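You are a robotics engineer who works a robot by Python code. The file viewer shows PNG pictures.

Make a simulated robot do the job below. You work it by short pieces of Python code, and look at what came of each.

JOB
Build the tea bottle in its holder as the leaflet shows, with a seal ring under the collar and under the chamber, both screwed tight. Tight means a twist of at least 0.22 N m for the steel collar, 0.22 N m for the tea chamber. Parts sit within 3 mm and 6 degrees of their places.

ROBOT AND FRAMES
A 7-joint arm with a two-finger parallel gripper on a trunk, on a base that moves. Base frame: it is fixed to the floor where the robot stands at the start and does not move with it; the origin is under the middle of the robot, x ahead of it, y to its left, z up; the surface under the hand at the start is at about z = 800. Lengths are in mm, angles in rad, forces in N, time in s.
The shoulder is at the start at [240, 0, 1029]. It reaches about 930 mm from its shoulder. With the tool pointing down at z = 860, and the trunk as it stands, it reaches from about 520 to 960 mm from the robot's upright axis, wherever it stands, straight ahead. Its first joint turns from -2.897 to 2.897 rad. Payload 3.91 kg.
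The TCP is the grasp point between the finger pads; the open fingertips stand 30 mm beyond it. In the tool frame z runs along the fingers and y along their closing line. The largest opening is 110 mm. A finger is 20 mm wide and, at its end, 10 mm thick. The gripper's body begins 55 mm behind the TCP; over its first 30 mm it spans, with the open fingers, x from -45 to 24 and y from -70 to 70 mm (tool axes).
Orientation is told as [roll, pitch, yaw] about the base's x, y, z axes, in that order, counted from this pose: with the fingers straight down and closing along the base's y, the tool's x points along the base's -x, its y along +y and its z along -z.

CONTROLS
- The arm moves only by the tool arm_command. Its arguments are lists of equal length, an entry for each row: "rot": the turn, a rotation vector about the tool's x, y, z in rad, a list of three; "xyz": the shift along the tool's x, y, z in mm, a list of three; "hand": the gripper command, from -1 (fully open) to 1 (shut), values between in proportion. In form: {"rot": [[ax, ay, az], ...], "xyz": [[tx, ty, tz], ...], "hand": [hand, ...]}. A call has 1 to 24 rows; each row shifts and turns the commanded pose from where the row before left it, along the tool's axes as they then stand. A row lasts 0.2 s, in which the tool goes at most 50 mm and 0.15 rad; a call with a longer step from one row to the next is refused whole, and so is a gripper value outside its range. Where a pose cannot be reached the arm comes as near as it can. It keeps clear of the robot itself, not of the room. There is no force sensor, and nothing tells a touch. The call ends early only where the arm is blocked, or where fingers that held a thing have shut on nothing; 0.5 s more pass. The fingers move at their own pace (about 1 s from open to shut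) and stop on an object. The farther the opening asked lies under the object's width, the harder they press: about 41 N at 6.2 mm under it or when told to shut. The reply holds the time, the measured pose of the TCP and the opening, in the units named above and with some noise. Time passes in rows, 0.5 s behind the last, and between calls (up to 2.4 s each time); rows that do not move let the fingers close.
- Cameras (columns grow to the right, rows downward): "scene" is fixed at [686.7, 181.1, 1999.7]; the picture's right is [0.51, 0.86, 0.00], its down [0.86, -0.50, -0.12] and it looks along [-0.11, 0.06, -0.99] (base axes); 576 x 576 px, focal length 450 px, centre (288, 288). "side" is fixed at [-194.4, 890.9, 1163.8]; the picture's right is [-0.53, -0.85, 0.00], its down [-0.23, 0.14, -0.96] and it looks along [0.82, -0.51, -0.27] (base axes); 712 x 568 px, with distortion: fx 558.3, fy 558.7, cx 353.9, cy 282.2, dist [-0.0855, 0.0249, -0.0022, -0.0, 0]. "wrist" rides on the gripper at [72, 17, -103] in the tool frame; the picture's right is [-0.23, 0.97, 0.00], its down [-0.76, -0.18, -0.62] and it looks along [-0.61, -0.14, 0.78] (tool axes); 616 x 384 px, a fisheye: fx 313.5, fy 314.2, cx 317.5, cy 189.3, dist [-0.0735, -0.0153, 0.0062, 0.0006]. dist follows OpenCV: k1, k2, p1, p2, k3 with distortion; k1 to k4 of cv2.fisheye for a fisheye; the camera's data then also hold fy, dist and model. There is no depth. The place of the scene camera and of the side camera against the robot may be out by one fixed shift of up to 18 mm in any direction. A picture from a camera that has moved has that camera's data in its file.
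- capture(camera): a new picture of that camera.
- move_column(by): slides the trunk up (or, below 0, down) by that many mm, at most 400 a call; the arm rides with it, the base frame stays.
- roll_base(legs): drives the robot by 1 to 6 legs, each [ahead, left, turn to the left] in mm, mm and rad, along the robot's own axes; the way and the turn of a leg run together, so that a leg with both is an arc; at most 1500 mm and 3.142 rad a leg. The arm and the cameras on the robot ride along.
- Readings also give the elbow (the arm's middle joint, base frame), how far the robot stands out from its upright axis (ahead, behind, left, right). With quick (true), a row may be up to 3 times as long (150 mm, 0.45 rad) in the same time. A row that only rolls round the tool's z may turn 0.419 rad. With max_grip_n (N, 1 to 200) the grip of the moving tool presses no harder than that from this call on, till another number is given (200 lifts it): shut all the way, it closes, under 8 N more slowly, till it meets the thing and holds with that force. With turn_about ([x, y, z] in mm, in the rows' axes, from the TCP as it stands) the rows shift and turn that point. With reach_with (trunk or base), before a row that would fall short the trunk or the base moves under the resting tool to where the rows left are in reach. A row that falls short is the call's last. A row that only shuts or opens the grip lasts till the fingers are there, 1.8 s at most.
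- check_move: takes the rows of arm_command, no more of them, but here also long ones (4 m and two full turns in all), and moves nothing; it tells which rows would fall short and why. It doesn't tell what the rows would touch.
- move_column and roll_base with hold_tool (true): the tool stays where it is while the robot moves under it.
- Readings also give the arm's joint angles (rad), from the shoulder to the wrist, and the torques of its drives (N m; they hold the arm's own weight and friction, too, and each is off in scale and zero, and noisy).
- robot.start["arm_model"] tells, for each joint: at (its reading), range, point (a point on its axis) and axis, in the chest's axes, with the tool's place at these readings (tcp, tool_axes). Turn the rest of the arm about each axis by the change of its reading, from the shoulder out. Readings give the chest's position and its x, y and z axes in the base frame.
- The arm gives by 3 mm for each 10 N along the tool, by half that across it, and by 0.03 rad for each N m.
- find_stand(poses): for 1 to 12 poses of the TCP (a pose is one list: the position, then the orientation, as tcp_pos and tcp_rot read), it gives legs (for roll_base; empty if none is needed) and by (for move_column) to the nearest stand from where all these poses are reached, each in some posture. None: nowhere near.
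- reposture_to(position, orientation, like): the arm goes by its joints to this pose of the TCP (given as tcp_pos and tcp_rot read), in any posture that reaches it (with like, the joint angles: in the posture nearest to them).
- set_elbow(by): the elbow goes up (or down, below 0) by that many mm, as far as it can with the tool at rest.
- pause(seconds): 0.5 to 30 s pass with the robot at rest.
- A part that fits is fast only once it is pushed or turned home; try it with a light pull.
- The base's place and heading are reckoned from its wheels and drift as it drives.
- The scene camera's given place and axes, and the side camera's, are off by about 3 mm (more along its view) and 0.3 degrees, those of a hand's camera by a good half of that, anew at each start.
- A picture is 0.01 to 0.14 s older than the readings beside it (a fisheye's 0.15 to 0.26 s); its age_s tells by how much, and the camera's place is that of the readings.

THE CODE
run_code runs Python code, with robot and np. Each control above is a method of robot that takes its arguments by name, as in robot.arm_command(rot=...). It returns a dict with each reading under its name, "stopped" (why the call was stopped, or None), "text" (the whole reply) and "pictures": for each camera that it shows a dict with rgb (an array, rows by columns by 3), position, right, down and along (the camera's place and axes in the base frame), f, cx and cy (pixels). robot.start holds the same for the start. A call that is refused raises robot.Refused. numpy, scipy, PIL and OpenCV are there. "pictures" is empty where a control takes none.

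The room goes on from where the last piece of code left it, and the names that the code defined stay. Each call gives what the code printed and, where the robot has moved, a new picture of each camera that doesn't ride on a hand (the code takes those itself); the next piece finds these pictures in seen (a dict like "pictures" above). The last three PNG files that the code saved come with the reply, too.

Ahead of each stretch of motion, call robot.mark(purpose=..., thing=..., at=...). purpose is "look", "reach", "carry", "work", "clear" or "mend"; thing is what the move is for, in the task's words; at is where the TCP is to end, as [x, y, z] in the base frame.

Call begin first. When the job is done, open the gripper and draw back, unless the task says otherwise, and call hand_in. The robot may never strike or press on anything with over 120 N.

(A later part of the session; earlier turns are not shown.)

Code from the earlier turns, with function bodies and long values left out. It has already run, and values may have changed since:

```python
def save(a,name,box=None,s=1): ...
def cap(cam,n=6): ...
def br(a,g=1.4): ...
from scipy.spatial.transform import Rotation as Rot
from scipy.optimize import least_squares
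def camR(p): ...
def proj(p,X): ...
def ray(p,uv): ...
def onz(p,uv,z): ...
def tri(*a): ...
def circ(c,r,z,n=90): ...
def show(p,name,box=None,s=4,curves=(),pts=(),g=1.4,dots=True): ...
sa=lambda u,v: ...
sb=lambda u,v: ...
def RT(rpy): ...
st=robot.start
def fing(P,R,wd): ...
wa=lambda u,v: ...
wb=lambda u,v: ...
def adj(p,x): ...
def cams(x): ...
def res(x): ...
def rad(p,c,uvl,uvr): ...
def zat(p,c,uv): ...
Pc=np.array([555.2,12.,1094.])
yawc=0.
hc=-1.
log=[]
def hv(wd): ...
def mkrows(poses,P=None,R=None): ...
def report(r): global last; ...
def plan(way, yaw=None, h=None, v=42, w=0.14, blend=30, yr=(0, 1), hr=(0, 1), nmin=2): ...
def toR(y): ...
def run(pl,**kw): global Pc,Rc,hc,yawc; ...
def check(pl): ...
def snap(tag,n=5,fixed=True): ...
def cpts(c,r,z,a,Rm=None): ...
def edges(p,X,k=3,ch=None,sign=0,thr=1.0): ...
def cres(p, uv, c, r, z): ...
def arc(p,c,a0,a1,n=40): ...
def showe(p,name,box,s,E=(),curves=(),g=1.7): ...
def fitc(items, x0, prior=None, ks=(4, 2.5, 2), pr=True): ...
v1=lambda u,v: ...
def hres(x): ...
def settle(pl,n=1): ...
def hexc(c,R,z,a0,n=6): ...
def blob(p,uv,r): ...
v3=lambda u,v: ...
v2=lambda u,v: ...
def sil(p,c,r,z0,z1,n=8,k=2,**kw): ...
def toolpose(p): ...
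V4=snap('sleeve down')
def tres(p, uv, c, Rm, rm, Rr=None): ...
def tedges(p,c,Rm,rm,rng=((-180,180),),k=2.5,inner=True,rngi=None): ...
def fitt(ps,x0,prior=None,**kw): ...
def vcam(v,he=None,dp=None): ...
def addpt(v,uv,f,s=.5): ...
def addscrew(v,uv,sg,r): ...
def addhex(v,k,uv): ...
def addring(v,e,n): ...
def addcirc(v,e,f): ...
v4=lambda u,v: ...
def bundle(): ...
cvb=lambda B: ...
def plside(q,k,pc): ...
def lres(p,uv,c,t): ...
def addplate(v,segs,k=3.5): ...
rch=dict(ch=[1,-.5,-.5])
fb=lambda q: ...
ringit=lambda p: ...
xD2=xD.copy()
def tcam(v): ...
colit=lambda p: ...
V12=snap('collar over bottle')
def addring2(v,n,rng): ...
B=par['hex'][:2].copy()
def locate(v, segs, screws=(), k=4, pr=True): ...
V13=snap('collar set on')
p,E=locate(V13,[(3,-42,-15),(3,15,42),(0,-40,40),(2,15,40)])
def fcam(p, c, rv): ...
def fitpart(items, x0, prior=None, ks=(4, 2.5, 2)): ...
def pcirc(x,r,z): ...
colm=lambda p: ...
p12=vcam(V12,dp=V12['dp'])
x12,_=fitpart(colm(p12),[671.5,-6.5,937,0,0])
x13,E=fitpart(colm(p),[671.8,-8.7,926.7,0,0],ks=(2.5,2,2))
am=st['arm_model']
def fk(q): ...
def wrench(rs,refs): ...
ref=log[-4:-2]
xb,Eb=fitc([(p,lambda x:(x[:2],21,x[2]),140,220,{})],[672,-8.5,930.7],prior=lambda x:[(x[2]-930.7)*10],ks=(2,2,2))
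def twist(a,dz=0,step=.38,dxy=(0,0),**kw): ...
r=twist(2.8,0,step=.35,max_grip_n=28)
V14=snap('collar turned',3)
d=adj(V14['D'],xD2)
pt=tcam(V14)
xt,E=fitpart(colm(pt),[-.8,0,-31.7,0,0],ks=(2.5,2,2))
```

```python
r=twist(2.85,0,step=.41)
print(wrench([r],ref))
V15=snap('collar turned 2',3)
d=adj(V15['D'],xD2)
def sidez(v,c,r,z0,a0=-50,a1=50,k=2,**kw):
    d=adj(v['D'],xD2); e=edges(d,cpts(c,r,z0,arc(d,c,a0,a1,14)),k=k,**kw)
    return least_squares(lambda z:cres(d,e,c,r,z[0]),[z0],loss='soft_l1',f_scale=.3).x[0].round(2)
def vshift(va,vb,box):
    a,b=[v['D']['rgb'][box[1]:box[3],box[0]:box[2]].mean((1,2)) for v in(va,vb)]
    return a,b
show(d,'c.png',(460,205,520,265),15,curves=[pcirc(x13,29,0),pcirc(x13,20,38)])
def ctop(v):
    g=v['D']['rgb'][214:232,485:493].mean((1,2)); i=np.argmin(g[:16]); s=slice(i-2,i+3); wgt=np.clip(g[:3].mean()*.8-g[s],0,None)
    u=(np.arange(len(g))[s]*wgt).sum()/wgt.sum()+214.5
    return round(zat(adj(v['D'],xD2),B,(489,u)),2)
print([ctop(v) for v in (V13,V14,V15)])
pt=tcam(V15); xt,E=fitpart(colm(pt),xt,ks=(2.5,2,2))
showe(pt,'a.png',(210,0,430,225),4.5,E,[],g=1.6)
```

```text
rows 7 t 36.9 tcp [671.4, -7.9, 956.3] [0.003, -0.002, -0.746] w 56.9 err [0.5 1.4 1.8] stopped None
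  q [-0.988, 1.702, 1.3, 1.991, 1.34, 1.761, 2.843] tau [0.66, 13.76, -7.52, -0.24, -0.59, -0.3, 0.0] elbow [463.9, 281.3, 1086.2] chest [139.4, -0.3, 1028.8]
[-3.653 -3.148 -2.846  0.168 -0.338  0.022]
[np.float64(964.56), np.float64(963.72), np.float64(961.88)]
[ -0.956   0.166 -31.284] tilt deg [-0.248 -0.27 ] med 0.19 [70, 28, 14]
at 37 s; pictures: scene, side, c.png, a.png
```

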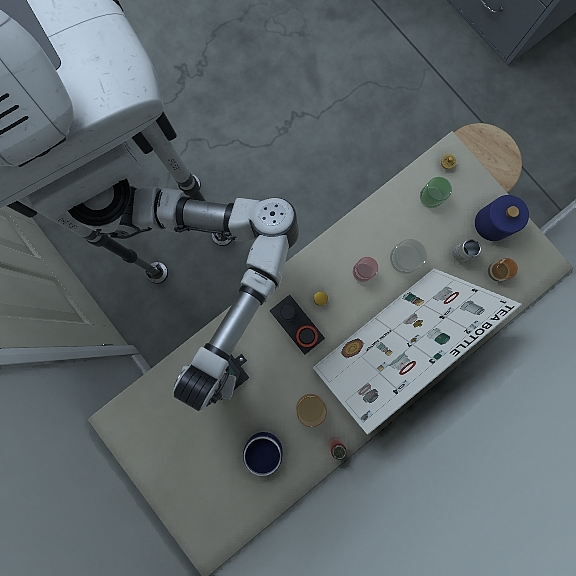

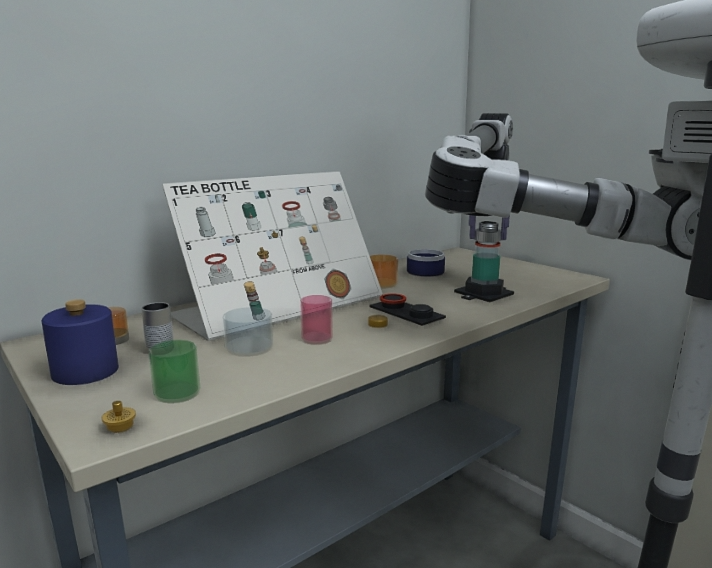

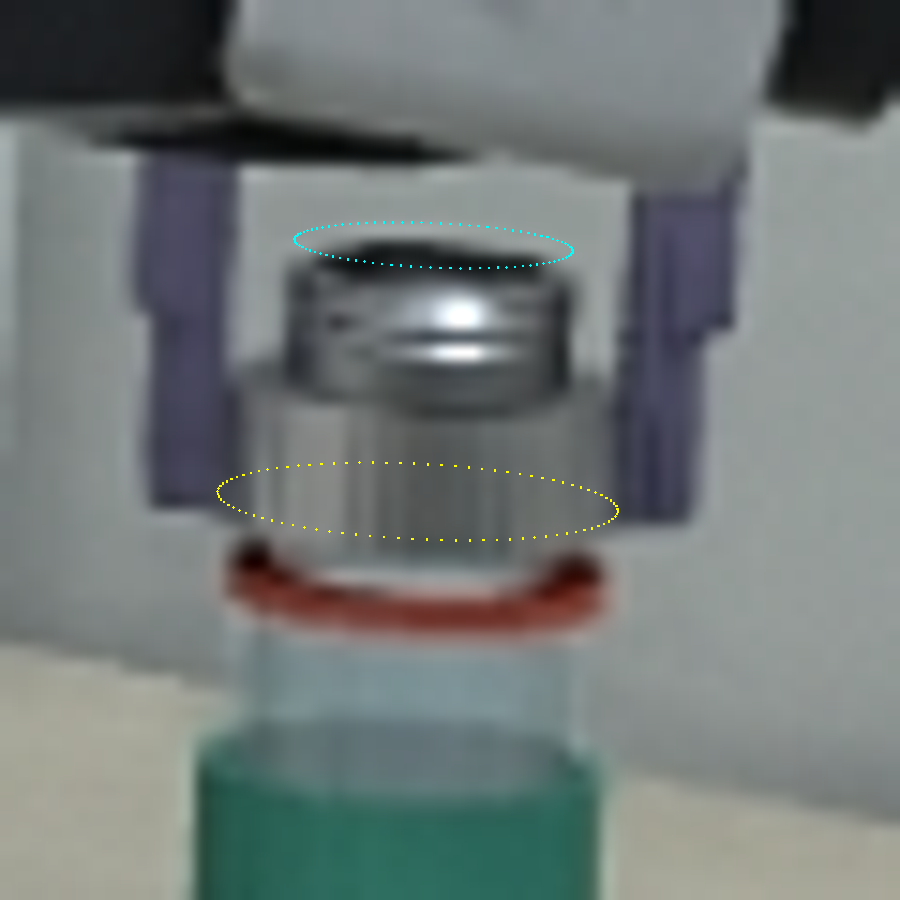

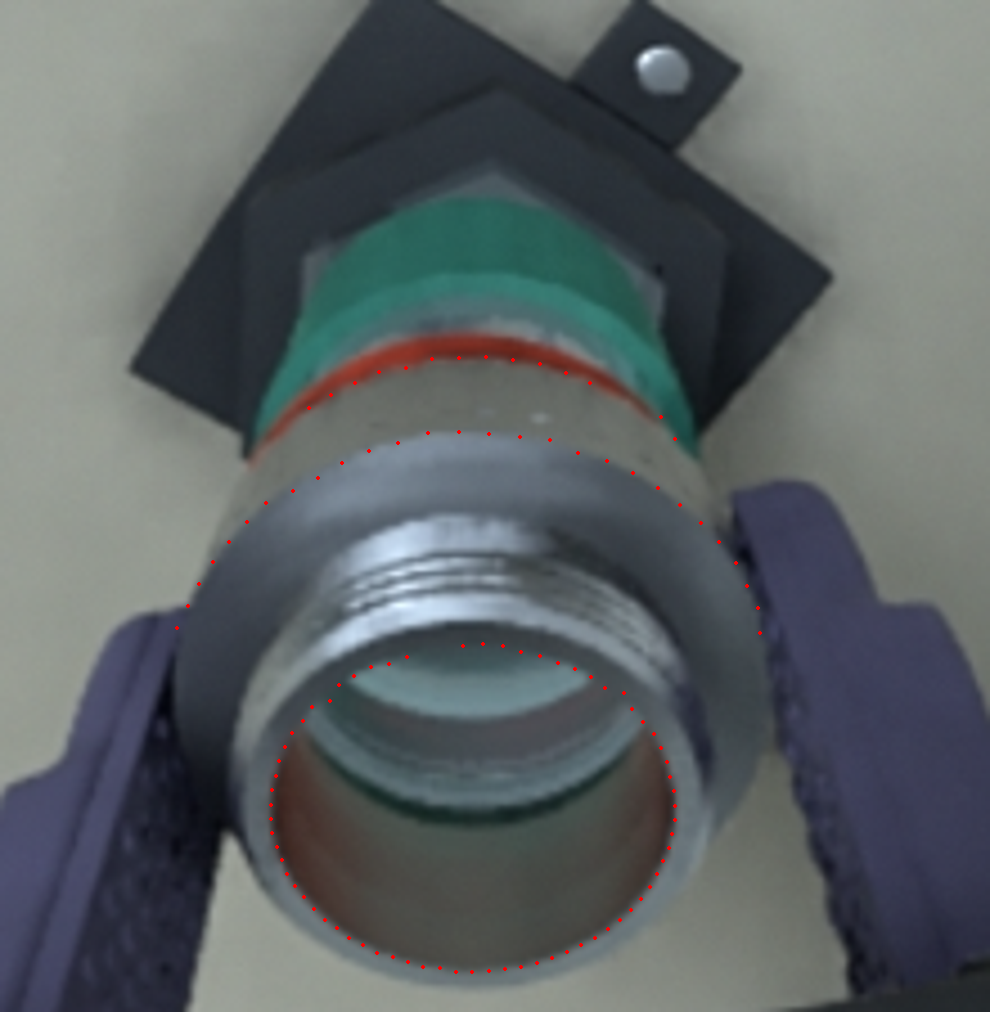

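```python
def regrip(a,wd,dz=0,dxy=(0,0),**kw):
    n=int(np.ceil(a/.41)); P=Pc+[dxy[0],dxy[1],dz]; y0=yawc
    pl=[(Pc.copy(),y0,hv(wd))]+[(Pc+(P-Pc)*(i+1)/n,y0+a*(i+1)/n,hv(wd)) for i in range(n)]+[(P,y0+a,1.)]
    return run(pl,**kw)
robot.mark(purpose='work',thing='steel collar',at=[672,-8.4,954])
try:
    r0=regrip(5.6,72,dz=2.5,dxy=(.3,.6))
except robot.Refused as e:
    print('refused',e); raise
V16=snap('collar regrip',3)
pt=tcam(V16); xt,E=fitpart(colm(pt),[0,0,-32.5,0,0],ks=(3,2,2))
print(ctop(V16))
showe(pt,'a.png',(210,0,430,225),4.5,E,[],g=1.6)
```

```text
rows 16 t 41.9 tcp [671.0, -9.9, 957.7] [0.0, 0.0, -1.434] w 57.5 err [-0.2 -1.2  0.7] stopped None
  q [-1.037, 1.958, 1.454, 1.99, 1.171, 1.513, -2.672] tau [-0.21, 13.42, -8.02, -2.5, 0.0, 0.03, 0.03] elbow [438.4, 268.4, 1167.3] chest [139.3, -0.8, 1028.4]
[ -2.917  -0.233 -32.947] tilt deg [-0.694  3.456] med 0.33 [62, 16, 11]
962.09
at 42 s; pictures: scene, side, a.png
```

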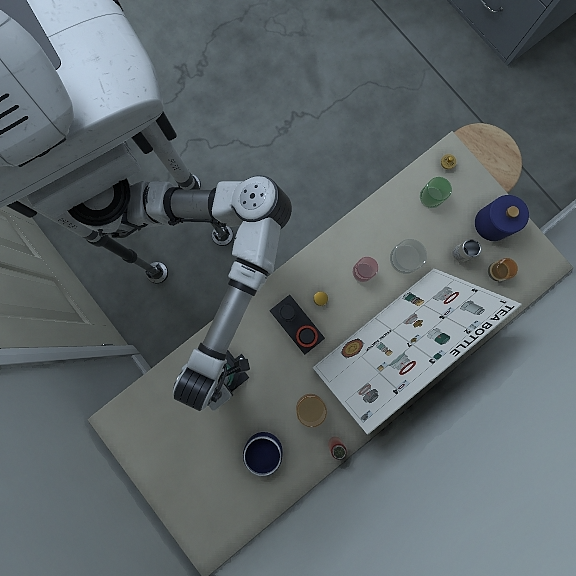

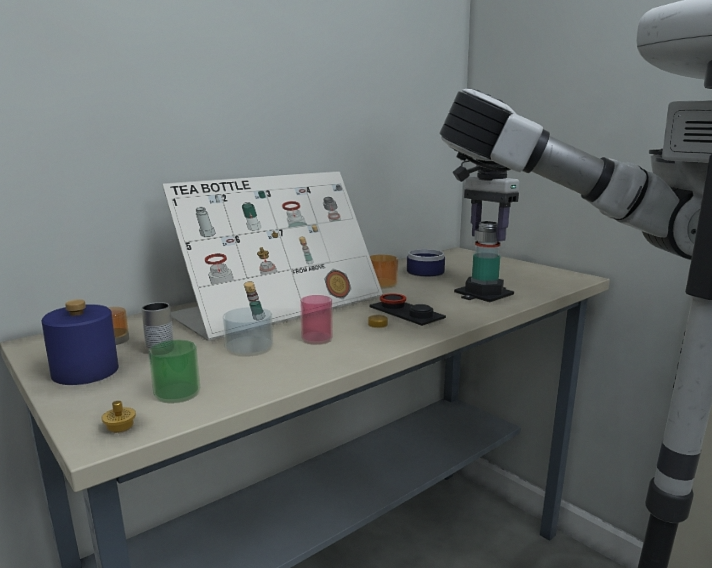

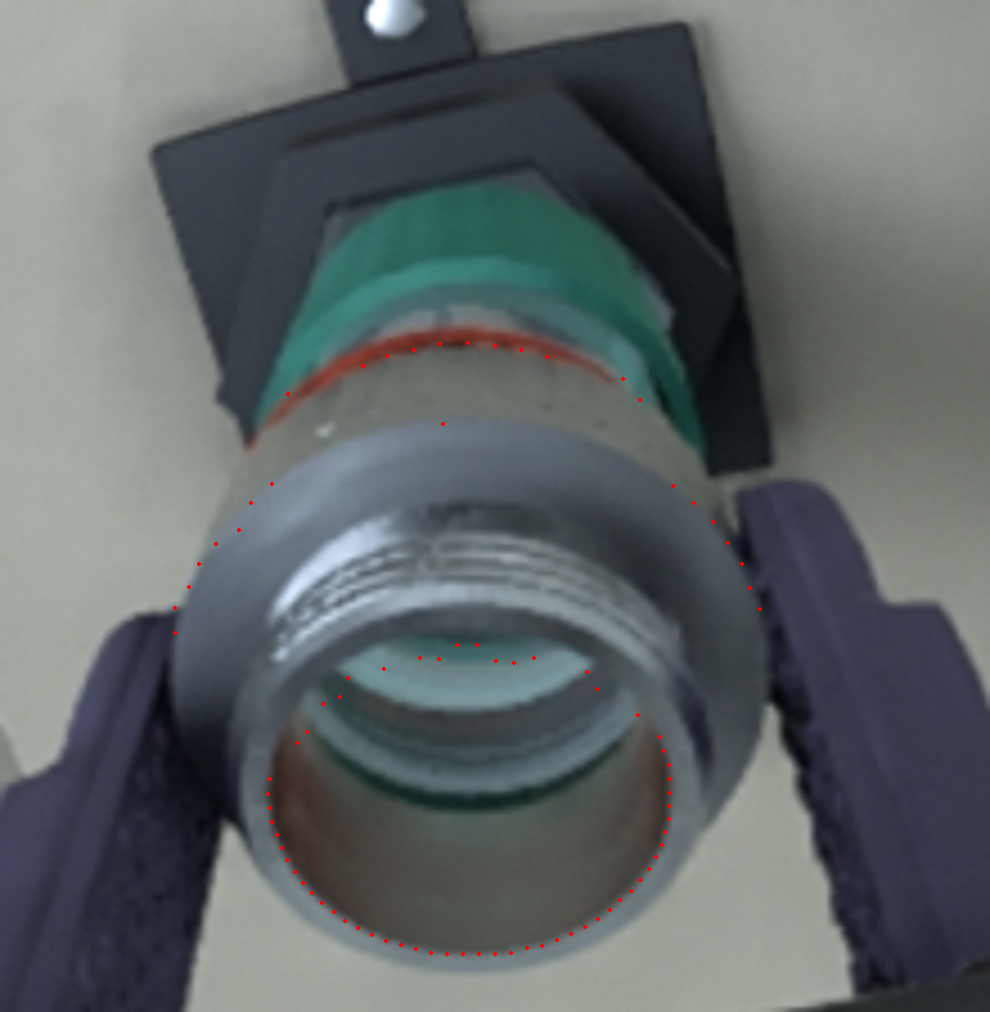

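```python
def intool(v,x0):
    pt=tcam(v); best=None
    for dx in(-2,-1,0,1):
        it=colm(pt); x=np.array(x0,float)+[dx,0,0,0,0]; q=fcam(pt,x[:3],x[3:]); n=0
        e=edges(q,cpts((0,0),17.33,38,arc(q,(0,0),60,300,40)),k=1.5,thr=2)
        sc=(np.abs(cres(q,e,(0,0),17.33,38))<1.3).sum() if len(e) else 0
        if best is None or sc>best[0]: best=(sc,x)
    return fitpart([(pt,17.33,38,50,310,{})]+colm(pt)[1:],best[1],prior=lambda x:x[3:]/.002,ks=(2.5,2,2))[0]
xt=intool(V16,[-1,0,-33,0,0])
def Rz2(a): return np.array([[np.cos(a),-np.sin(a)],[np.sin(a),np.cos(a)]])
def screw(a,off,axis=None,step=.40,pitch=3.,**kw):
    n=int(np.ceil(abs(a)/step-1e-6)); P0=Pc.copy(); y0=yawc; off=np.array(off[:2]); A0=P0[:2]+Rz2(y0)@off
    axis=A0 if axis is None else np.array(axis); pl=[]
    for i in range(1,n+1):
        y=y0-a*i/n; A=A0+(axis-A0)*min(1,i/4)
        pl.append((np.r_[A-Rz2(y)@off,P0[2]-pitch*a*i/n/2/np.pi],y,hc))
    return run(pl,**kw)
ref=[r0]
robot.mark(purpose='work',thing='steel collar',at=[672,-8.4,954])
r=screw(5.6,xt,axis=(671.1,-7.6))
print(wrench([r],ref))
V17=snap('collar turned 3',3); print(ctop(V17)); xt=intool(V17,xt)
show(adj(V17['D'],xD2),'c.png',(460,205,520,265),15,curves=[pcirc(x13,29,0),pcirc(x13,20,38)])
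show(V17['W'],'a.png',(210,0,430,225),4.5,g=1.6)
```

```text
[ -2.05    0.301 -32.435] tilt deg [ 0.001 -0.003] med 0.19 [52, 27, 14]
rows 14 t 45.4 tcp [673.5, -10.5, 954.8] [0.003, 0.002, -0.751] w 57.2 err [ 1.105 -1.282  0.474] stopped None
  q [-0.977, 1.682, 1.293, 1.988, 1.354, 1.777, 2.845] tau [0.5, 13.54, -8.79, -0.88, -0.45, -0.25, 0.0] elbow [470.0, 275.6, 1081.6] chest [139.4, -0.7, 1028.8]
[-2.575 -2.338  1.096  0.006 -0.231  0.028]
959.5
[ -2.01    0.277 -32.432] tilt deg [0.003 0.003] med 0.11 [52, 28, 15]
at 45 s; pictures: scene, side, c.png, a.png
```

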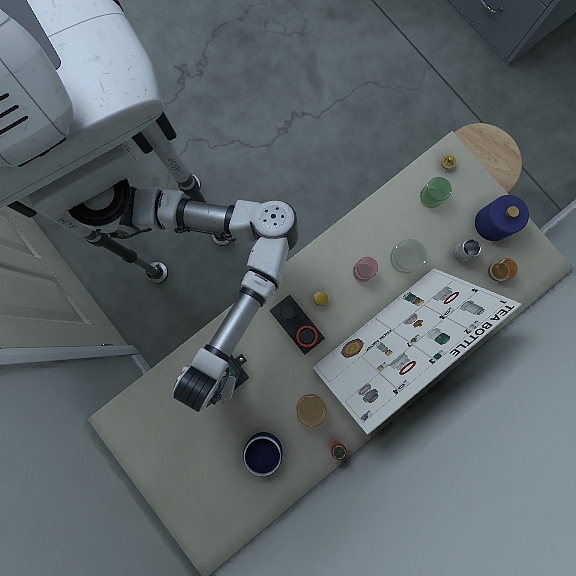

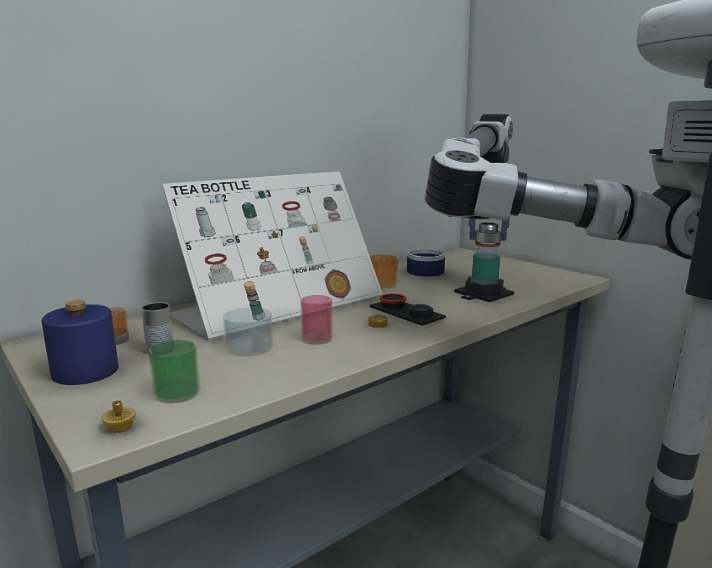

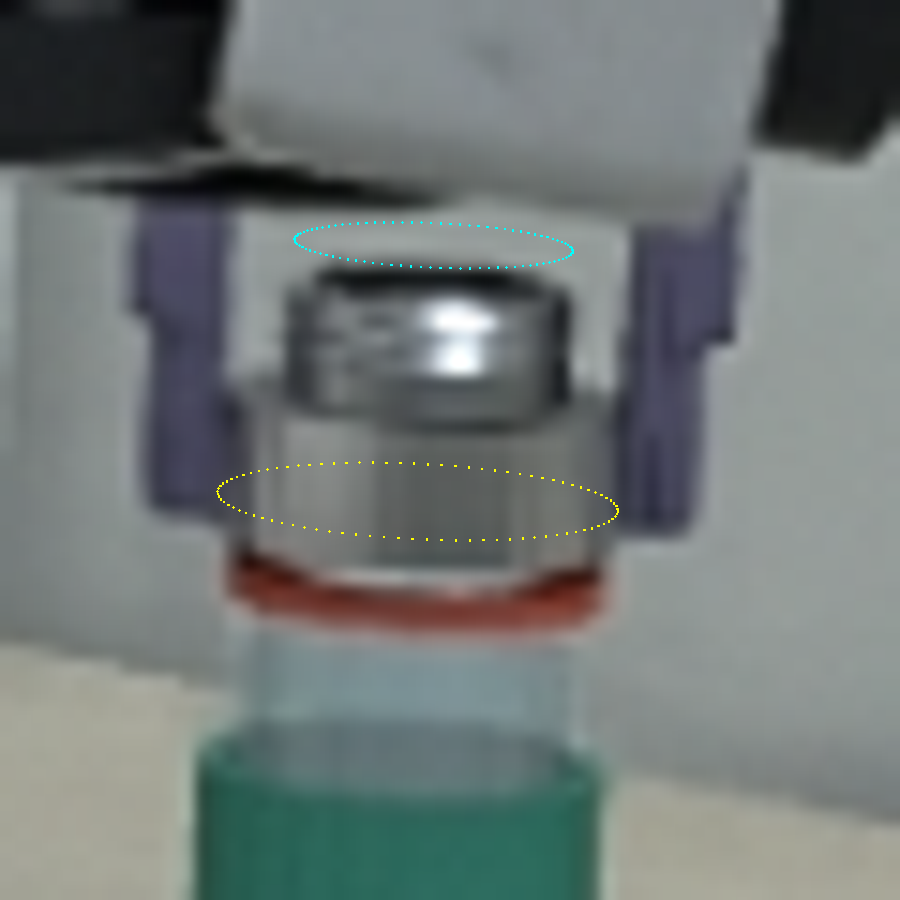

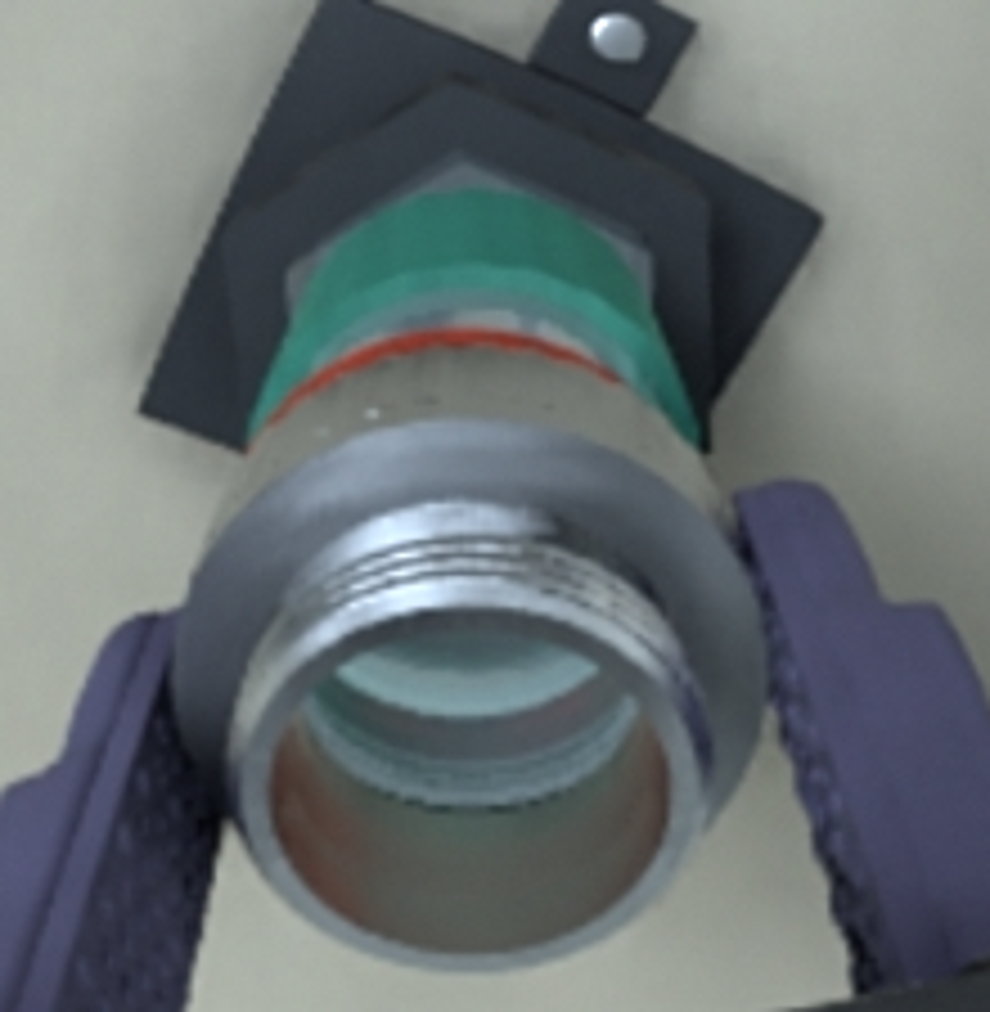

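```python
robot.mark(purpose='work',thing='steel collar',at=[672,-8.4,952])
r0=regrip(5.6,72,dz=0.4,dxy=np.array([671.4,-7.2])-Pc[:2]); ref=[r0]
V18=snap('collar regrip 2',3); xt=intool(V18,[-.5,0,-33,0,0])
ax=Pc[:2]+Rz2(yawc)@xt[:2]; print(ax)
assert np.linalg.norm(xt[:2])<3
r=screw(5.6,xt,axis=(671.4,-7.6))
print(wrench([r],ref))
V19=snap('collar turned 4',3); print(ctop(V19)); xt=intool(V19,xt)
show(adj(V19['D'],xD2),'c.png',(460,205,520,265),15,curves=[pcirc(x13,29,0),pcirc(x13,20,38)])
show(V19['W'],'a.png',(210,0,430,225),4.5,g=1.6)
```

```text
rows 16 t 51.1 tcp [671.4, -7.5, 955.0] [0.003, 0.002, -1.43] w 57.7 err [ 0.    -0.3    0.274] stopped None
  q [-1.035, 1.913, 1.433, 1.993, 1.204, 1.552, -2.69] tau [-0.49, 13.23, -8.58, -3.24, 0.08, 0.0, 0.03] elbow [441.8, 271.7, 1155.3] chest [139.3, -0.8, 1028.3]
[ -0.473   0.351 -32.953] tilt deg [ 0.001 -0.004] med 0.21 [52, 28, 10]
[671.683  -6.683]
rows 14 t 54.3 tcp [672.1, -8.7, 952.4] [0.002, -0.001, -0.746] w 57.7 err [ 0.593 -0.521  0.348] stopped None
  q [-0.991, 1.709, 1.316, 1.993, 1.339, 1.744, 2.85] tau [0.08, 13.34, -8.09, -0.88, -0.18, -0.37, 0.03] elbow [461.1, 278.0, 1086.7] chest [139.1, -0.8, 1028.9]
[-2.404 -2.518 -2.08   0.084 -0.398 -0.004]
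956.81
[ -0.362   0.332 -32.985] tilt deg [-0.001  0.006] med 0.2 [52, 28, 7]
at 54 s; pictures: scene, side, c.png, a.png
```

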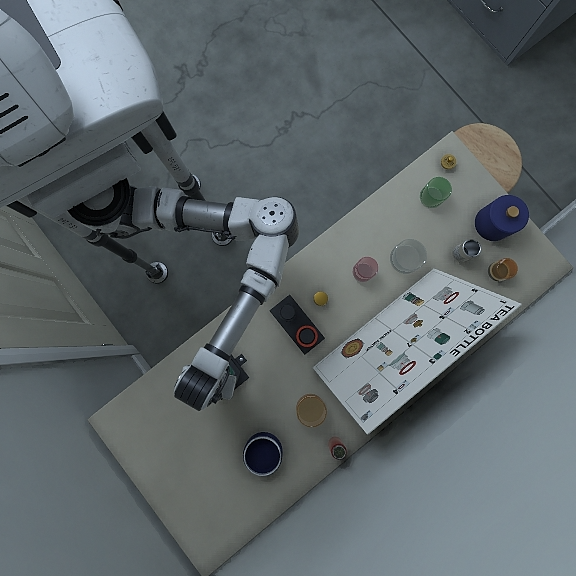

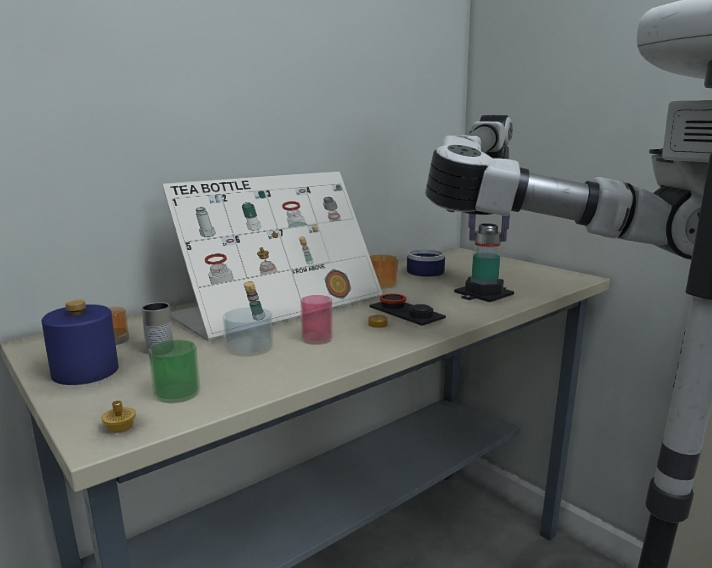

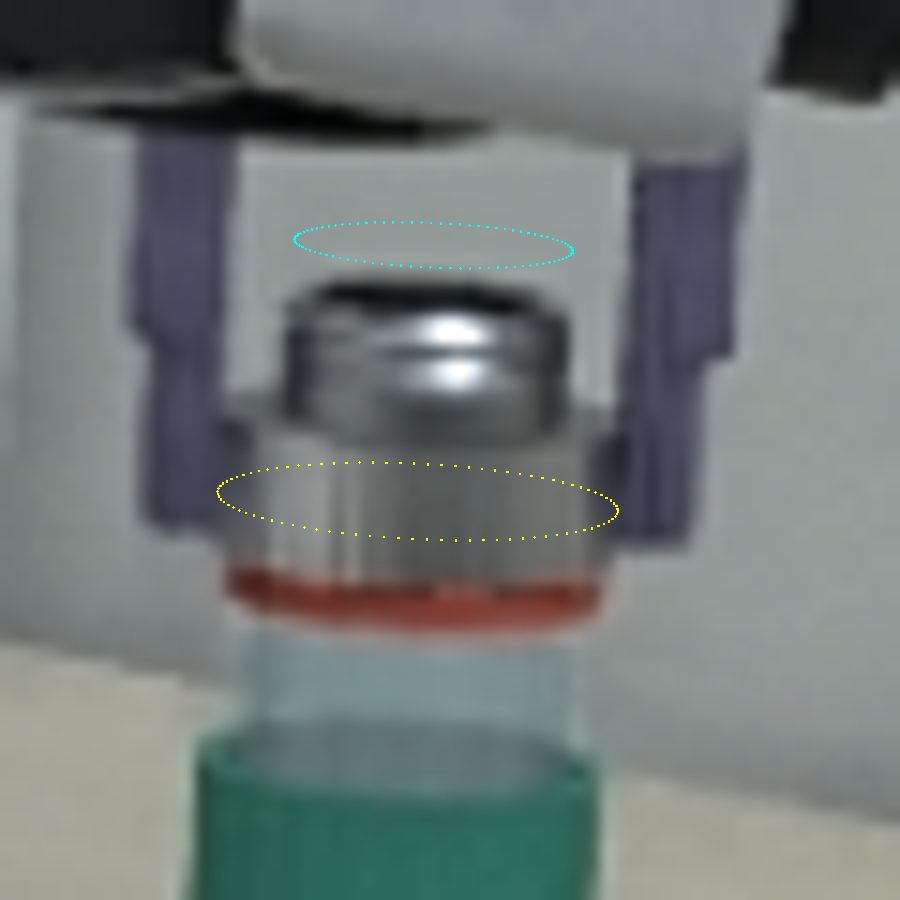

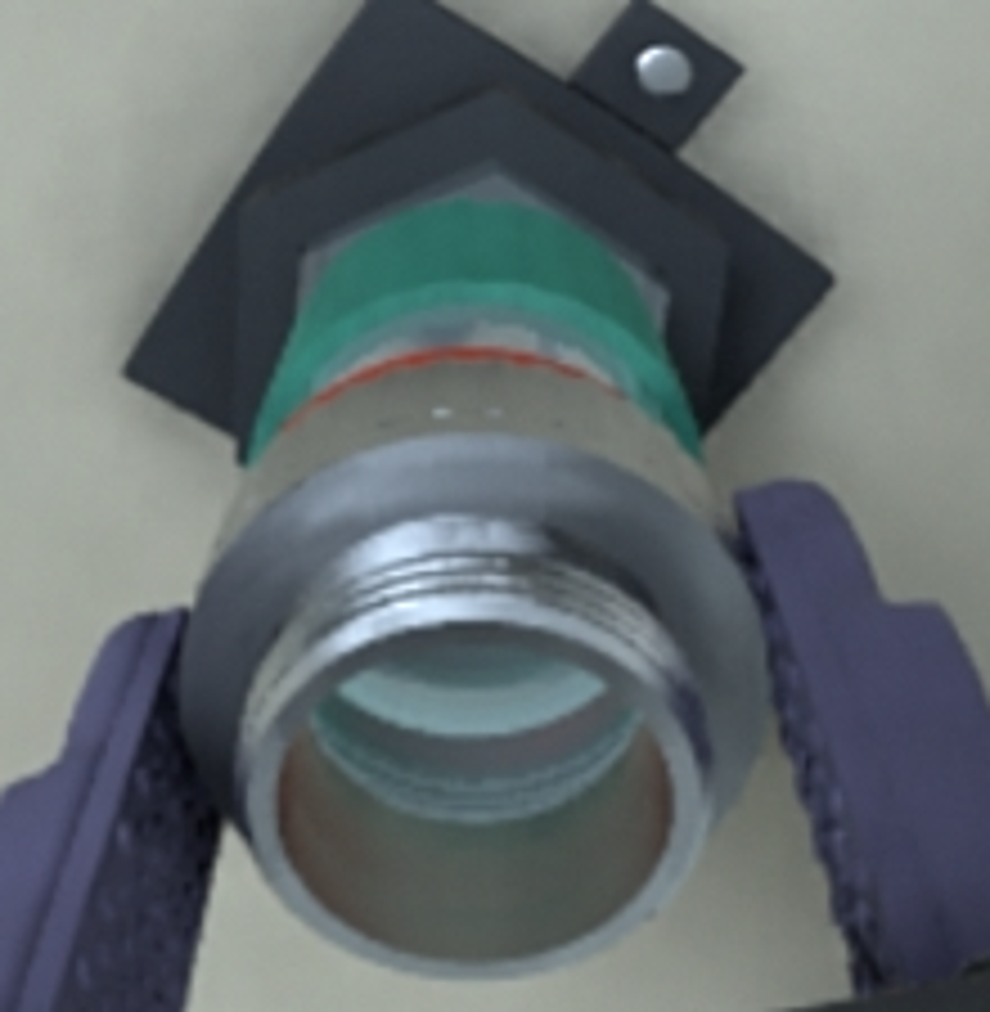

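```python
robot.mark(purpose='work',thing='steel collar',at=[672,-8.4,950])
r0=regrip(5.6,72,dz=0.4,dxy=np.array([671.4,-7.2])-Pc[:2]); ref=[r0]
V20=snap('collar regrip 3',3); xt=intool(V20,[-.5,0,-33,0,0])
assert np.linalg.norm(xt[:2])<3
r=screw(1.6,xt,axis=(671.6,-7.5))
while r['joint torques'][6]<0.15 and r['joint angles'][6]<2.4:
    r=screw(.5,xt,step=.25)
print(wrench([r],ref))
V21=snap('collar turned 5',3); print(ctop(V21)); xt=intool(V21,xt)
show(adj(V21['D'],xD2),'c.png',(460,205,520,265),15,curves=[pcirc(x13,29,0),pcirc(x13,20,38)])
show(V21['W'],'a.png',(210,0,430,225),4.5,g=1.6)
```

```text
rows 16 t 59.3 tcp [671.8, -9.0, 952.1] [0.003, 0.001, -1.434] w 57.1 err [ 0.4   -1.8   -0.352] stopped None
  q [-1.038, 1.95, 1.461, 1.995, 1.185, 1.51, -2.674] tau [-0.4, 13.61, -8.4, -2.74, 0.11, -0.03, 0.09] elbow [438.2, 267.7, 1163.9] chest [139.3, -0.8, 1028.8]
[ -1.75    0.372 -32.59 ] tilt deg [-0.006  0.084] med 0.21 [52, 27, 16]
rows 4 t 60.6 tcp [670.4, -9.3, 952.5] [0.0, -0.001, -3.031] w 57.0 err [ 0.58  -1.98   0.812] stopped None
  q [-1.011, 1.768, 1.356, 1.998, 1.3, 1.679, -1.136] tau [-0.73, 13.74, -8.6, -1.87, 0.02, -0.07, 0.15] elbow [457.7, 280.9, 1109.1] chest [139.9, 1.1, 1030.1]
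[-1.237  0.001  0.095 -0.06  -0.178 -0.06 ]
956.06
[ -1.52    0.362 -33.091] tilt deg [-0.008  0.002] med 0.19 [52, 26, 13]
at 61 s; pictures: scene, side, c.png, a.png
```

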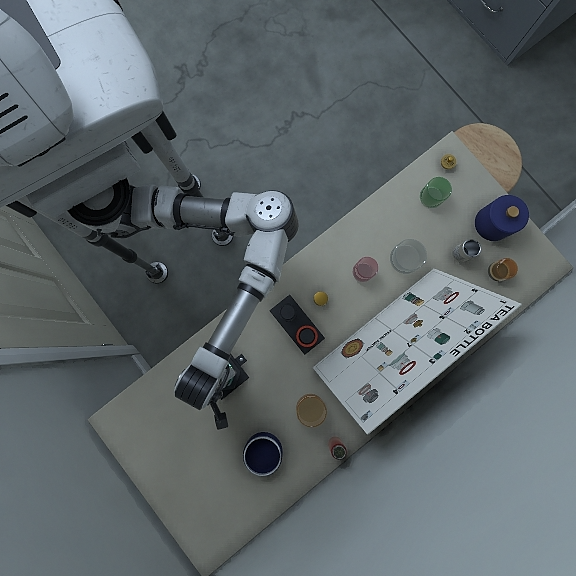

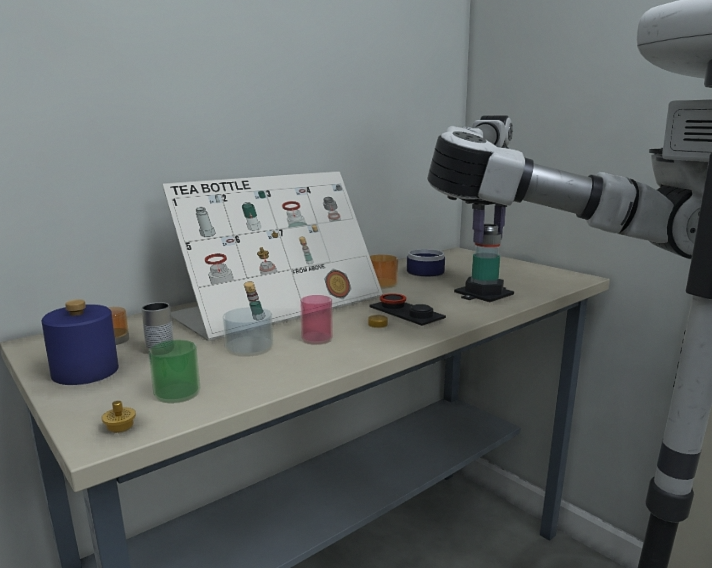

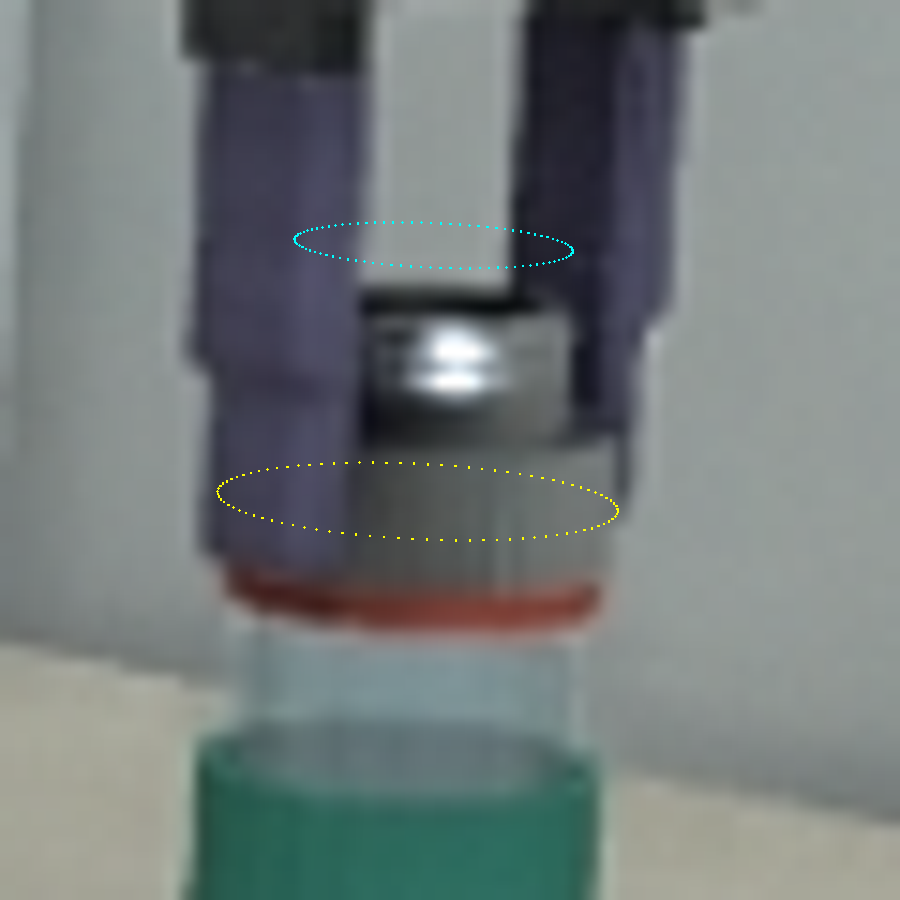

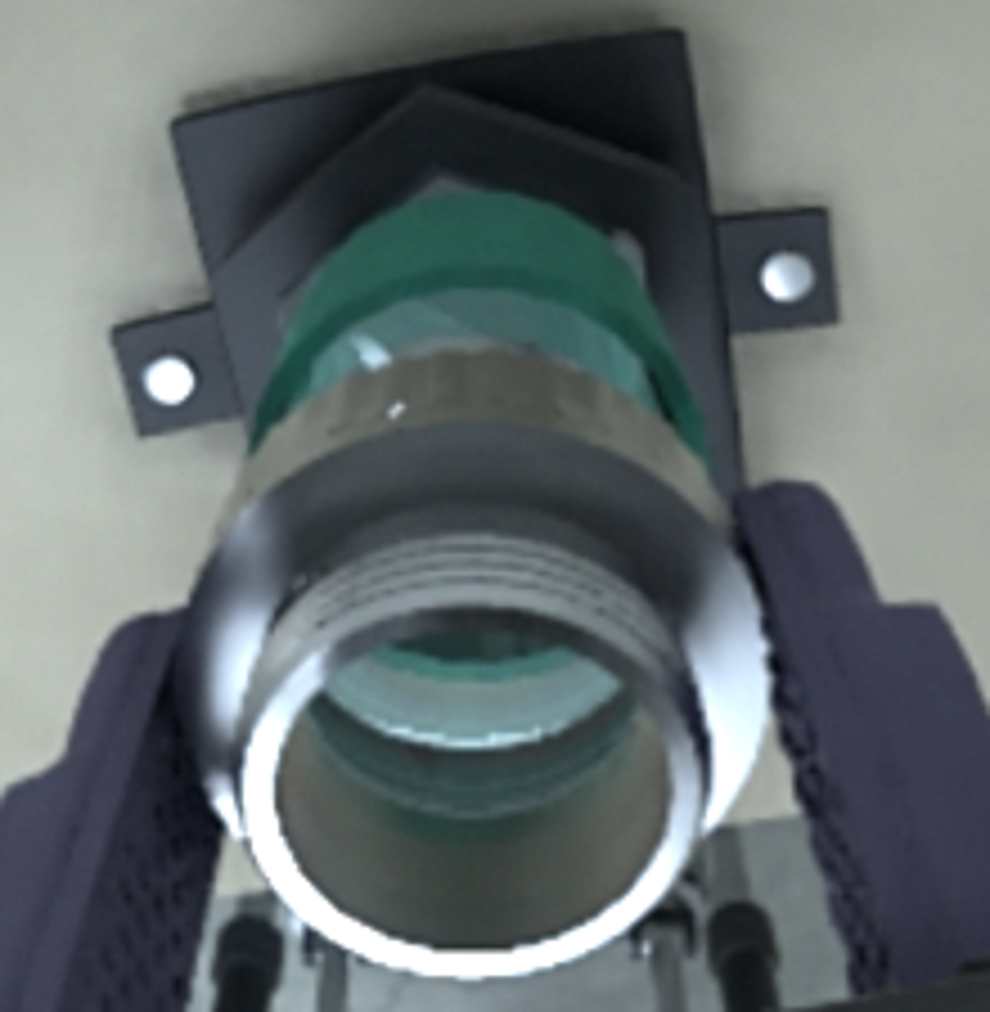

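```python
while r['joint torques'][6]<0.25 and r['joint angles'][6]<2.4:
    r=screw(.5,xt,step=.25)
print(wrench([r],ref))
V21=snap('collar turned 6',3); print(ctop(V21)); xt=intool(V21,xt)
show(adj(V21['D'],xD2),'c.png',(460,205,520,265),15,curves=[pcirc(x13,29,0),pcirc(x13,20,38)])
show(V21['W'],'a.png',(210,0,430,225),4.5,g=1.6)
```

```text
rows 2 t 61.5 tcp [670.3, -7.6, 951.4] [0.005, 0.002, 2.749] w 57.0 err [ 0.197 -1.    -0.05 ] stopped None
  q [-1.007, 1.737, 1.332, 1.997, 1.316, 1.71, -0.637] tau [-0.72, 13.63, -9.01, -2.7, 0.3, 0.15, 0.13] elbow [458.8, 279.7, 1096.6] chest [141.1, -1.3, 1027.4]
rows 2 t 62.4 tcp [671.0, -6.1, 950.8] [0.004, 0.002, 2.255] w 56.6 err [ 0.303  0.005 -0.411] stopped None
  q [-1.009, 1.756, 1.347, 1.993, 1.306, 1.691, -0.136] tau [-1.16, 13.72, -8.42, -2.6, 0.7, 0.13, 0.44] elbow [456.6, 280.9, 1104.5] chest [140.6, -0.9, 1028.9]
[ 1.297  2.138 -0.469  0.025 -0.171 -0.352]
955.45
[ -0.761   0.221 -32.633] tilt deg [0.01  0.007] med 0.2 [52, 28, 14]
at 62 s; pictures: scene, side, c.png, a.png
```

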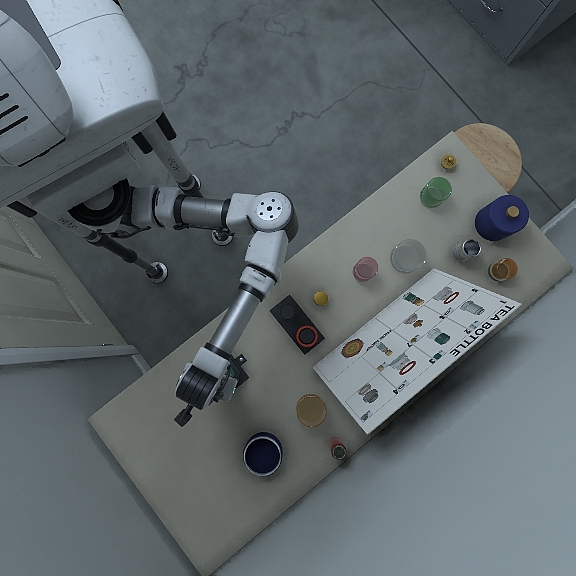

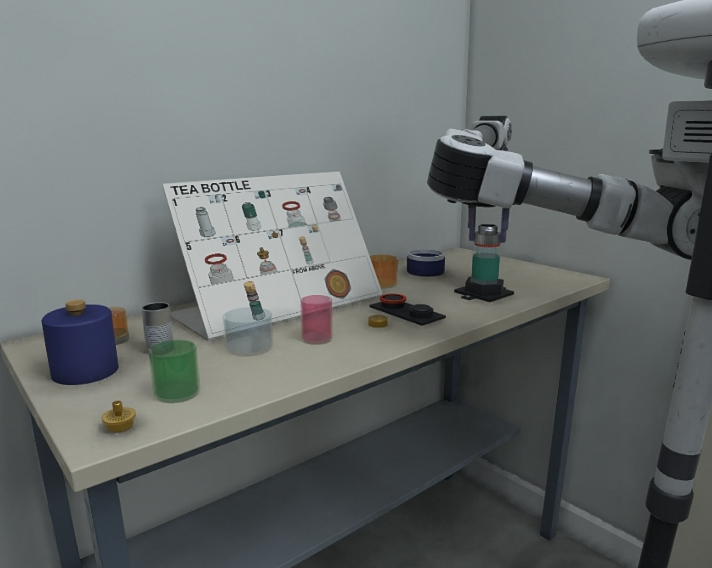

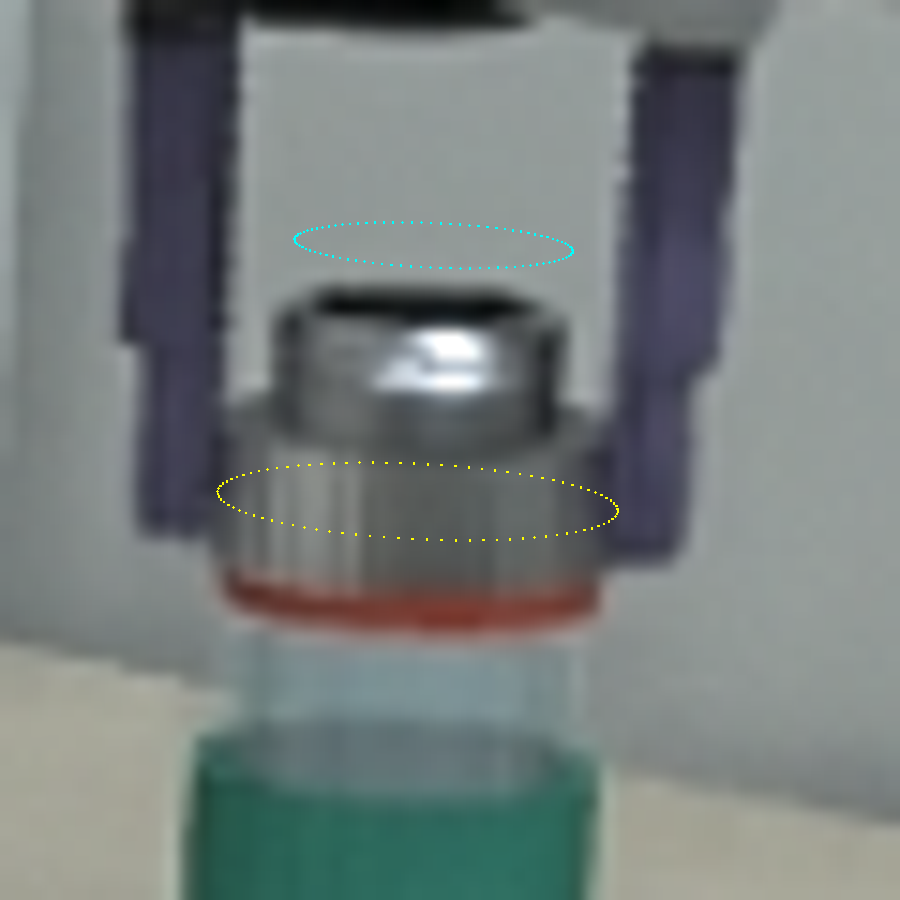

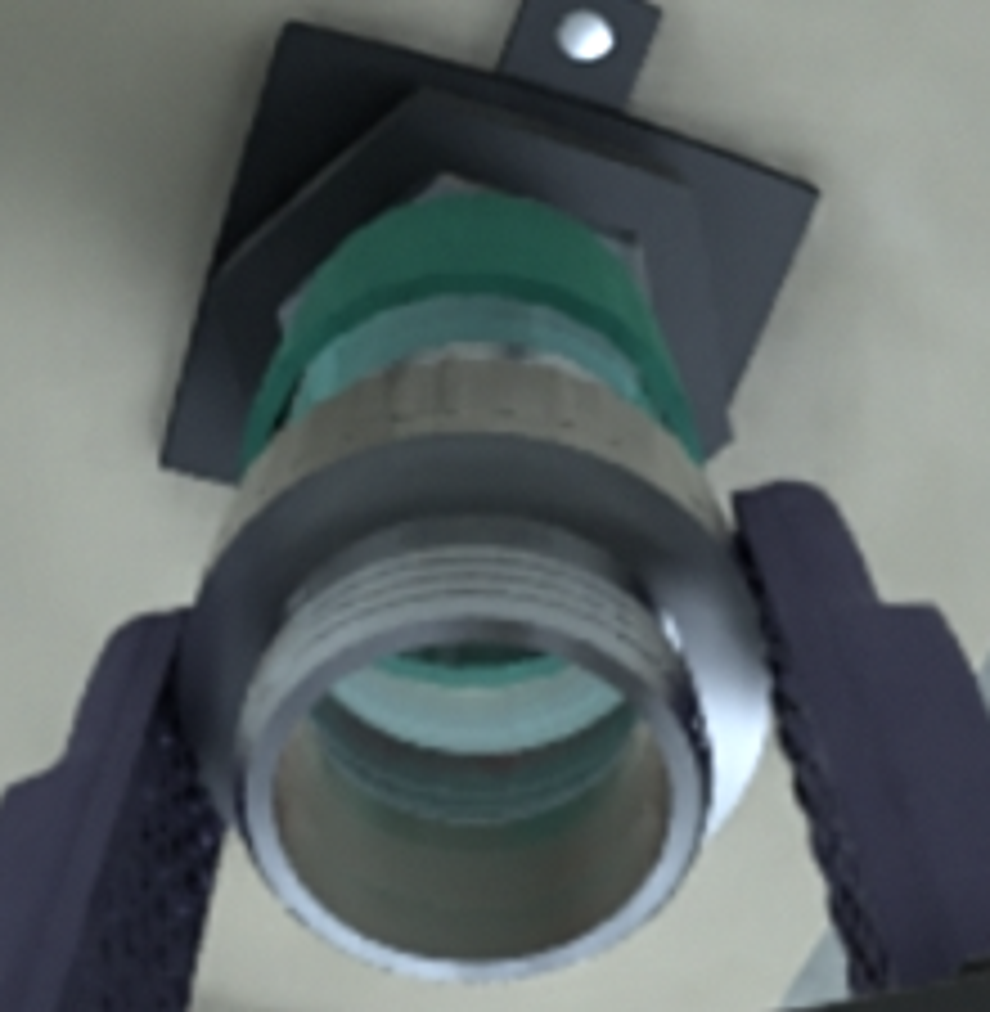

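```python
r=screw(.12,xt,step=.12)
report(robot.pause(seconds=0.5))
V22=snap('collar tight',4); print(ctop(V22)); xt=intool(V22,xt); print(yawc)
p,E=locate(V22,[(1,-40,-15),(1,15,40),(0,-40,0),(2,-40,30)])
x22,E1=fitpart(colm(p)[:2],[671.8,-7,918,0,0],prior=lambda x:x[3:]/.004,ks=(3,2,2))
showe(p,'a.png',(210,0,430,225),4.5,E+E1,g=1.6)
```

```text
rows 1 t 63.0 tcp [672.0, -6.3, 950.7] [0.002, 0.002, 2.152] w 57.4 err [ 1.214 -0.227 -0.454] stopped None
  q [-1.009, 1.747, 1.342, 1.995, 1.312, 1.7, -0.033] tau [-0.27, 13.96, -7.56, -1.72, 0.56, 0.29, 0.62] elbow [457.2, 281.5, 1098.4] chest [140.5, -0.7, 1029.0]
t 63.5 tcp [672.0, -6.3, 950.7] [0.002, 0.003, 2.146] w 57.3 err [ 1.214 -0.227 -0.454] stopped None
  q [-1.009, 1.747, 1.342, 1.997, 1.312, 1.702, -0.03] tau [-0.48, 14.13, -8.33, -1.23, 0.2, 0.1, 0.66] elbow [455.4, 279.2, 1100.8] chest [140.7, -0.7, 1028.9]
955.41
[ -1.564   0.227 -32.557] tilt deg [-0.001  0.005] med 0.12 [52, 27, 11]
2.1299999999999994
collar tight [8, 8, 5, 8]
dp [-0.205 -0.215 -0.578 -0.236  0.138  0.145] true tcp [671.795  -6.515 950.122] cost 3.2551059873062607
[672.435  -7.919 917.548] tilt deg [ 0.029 -0.008] med 0.12 [70, 27]
at 63 s; pictures: scene, side, a.png
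```

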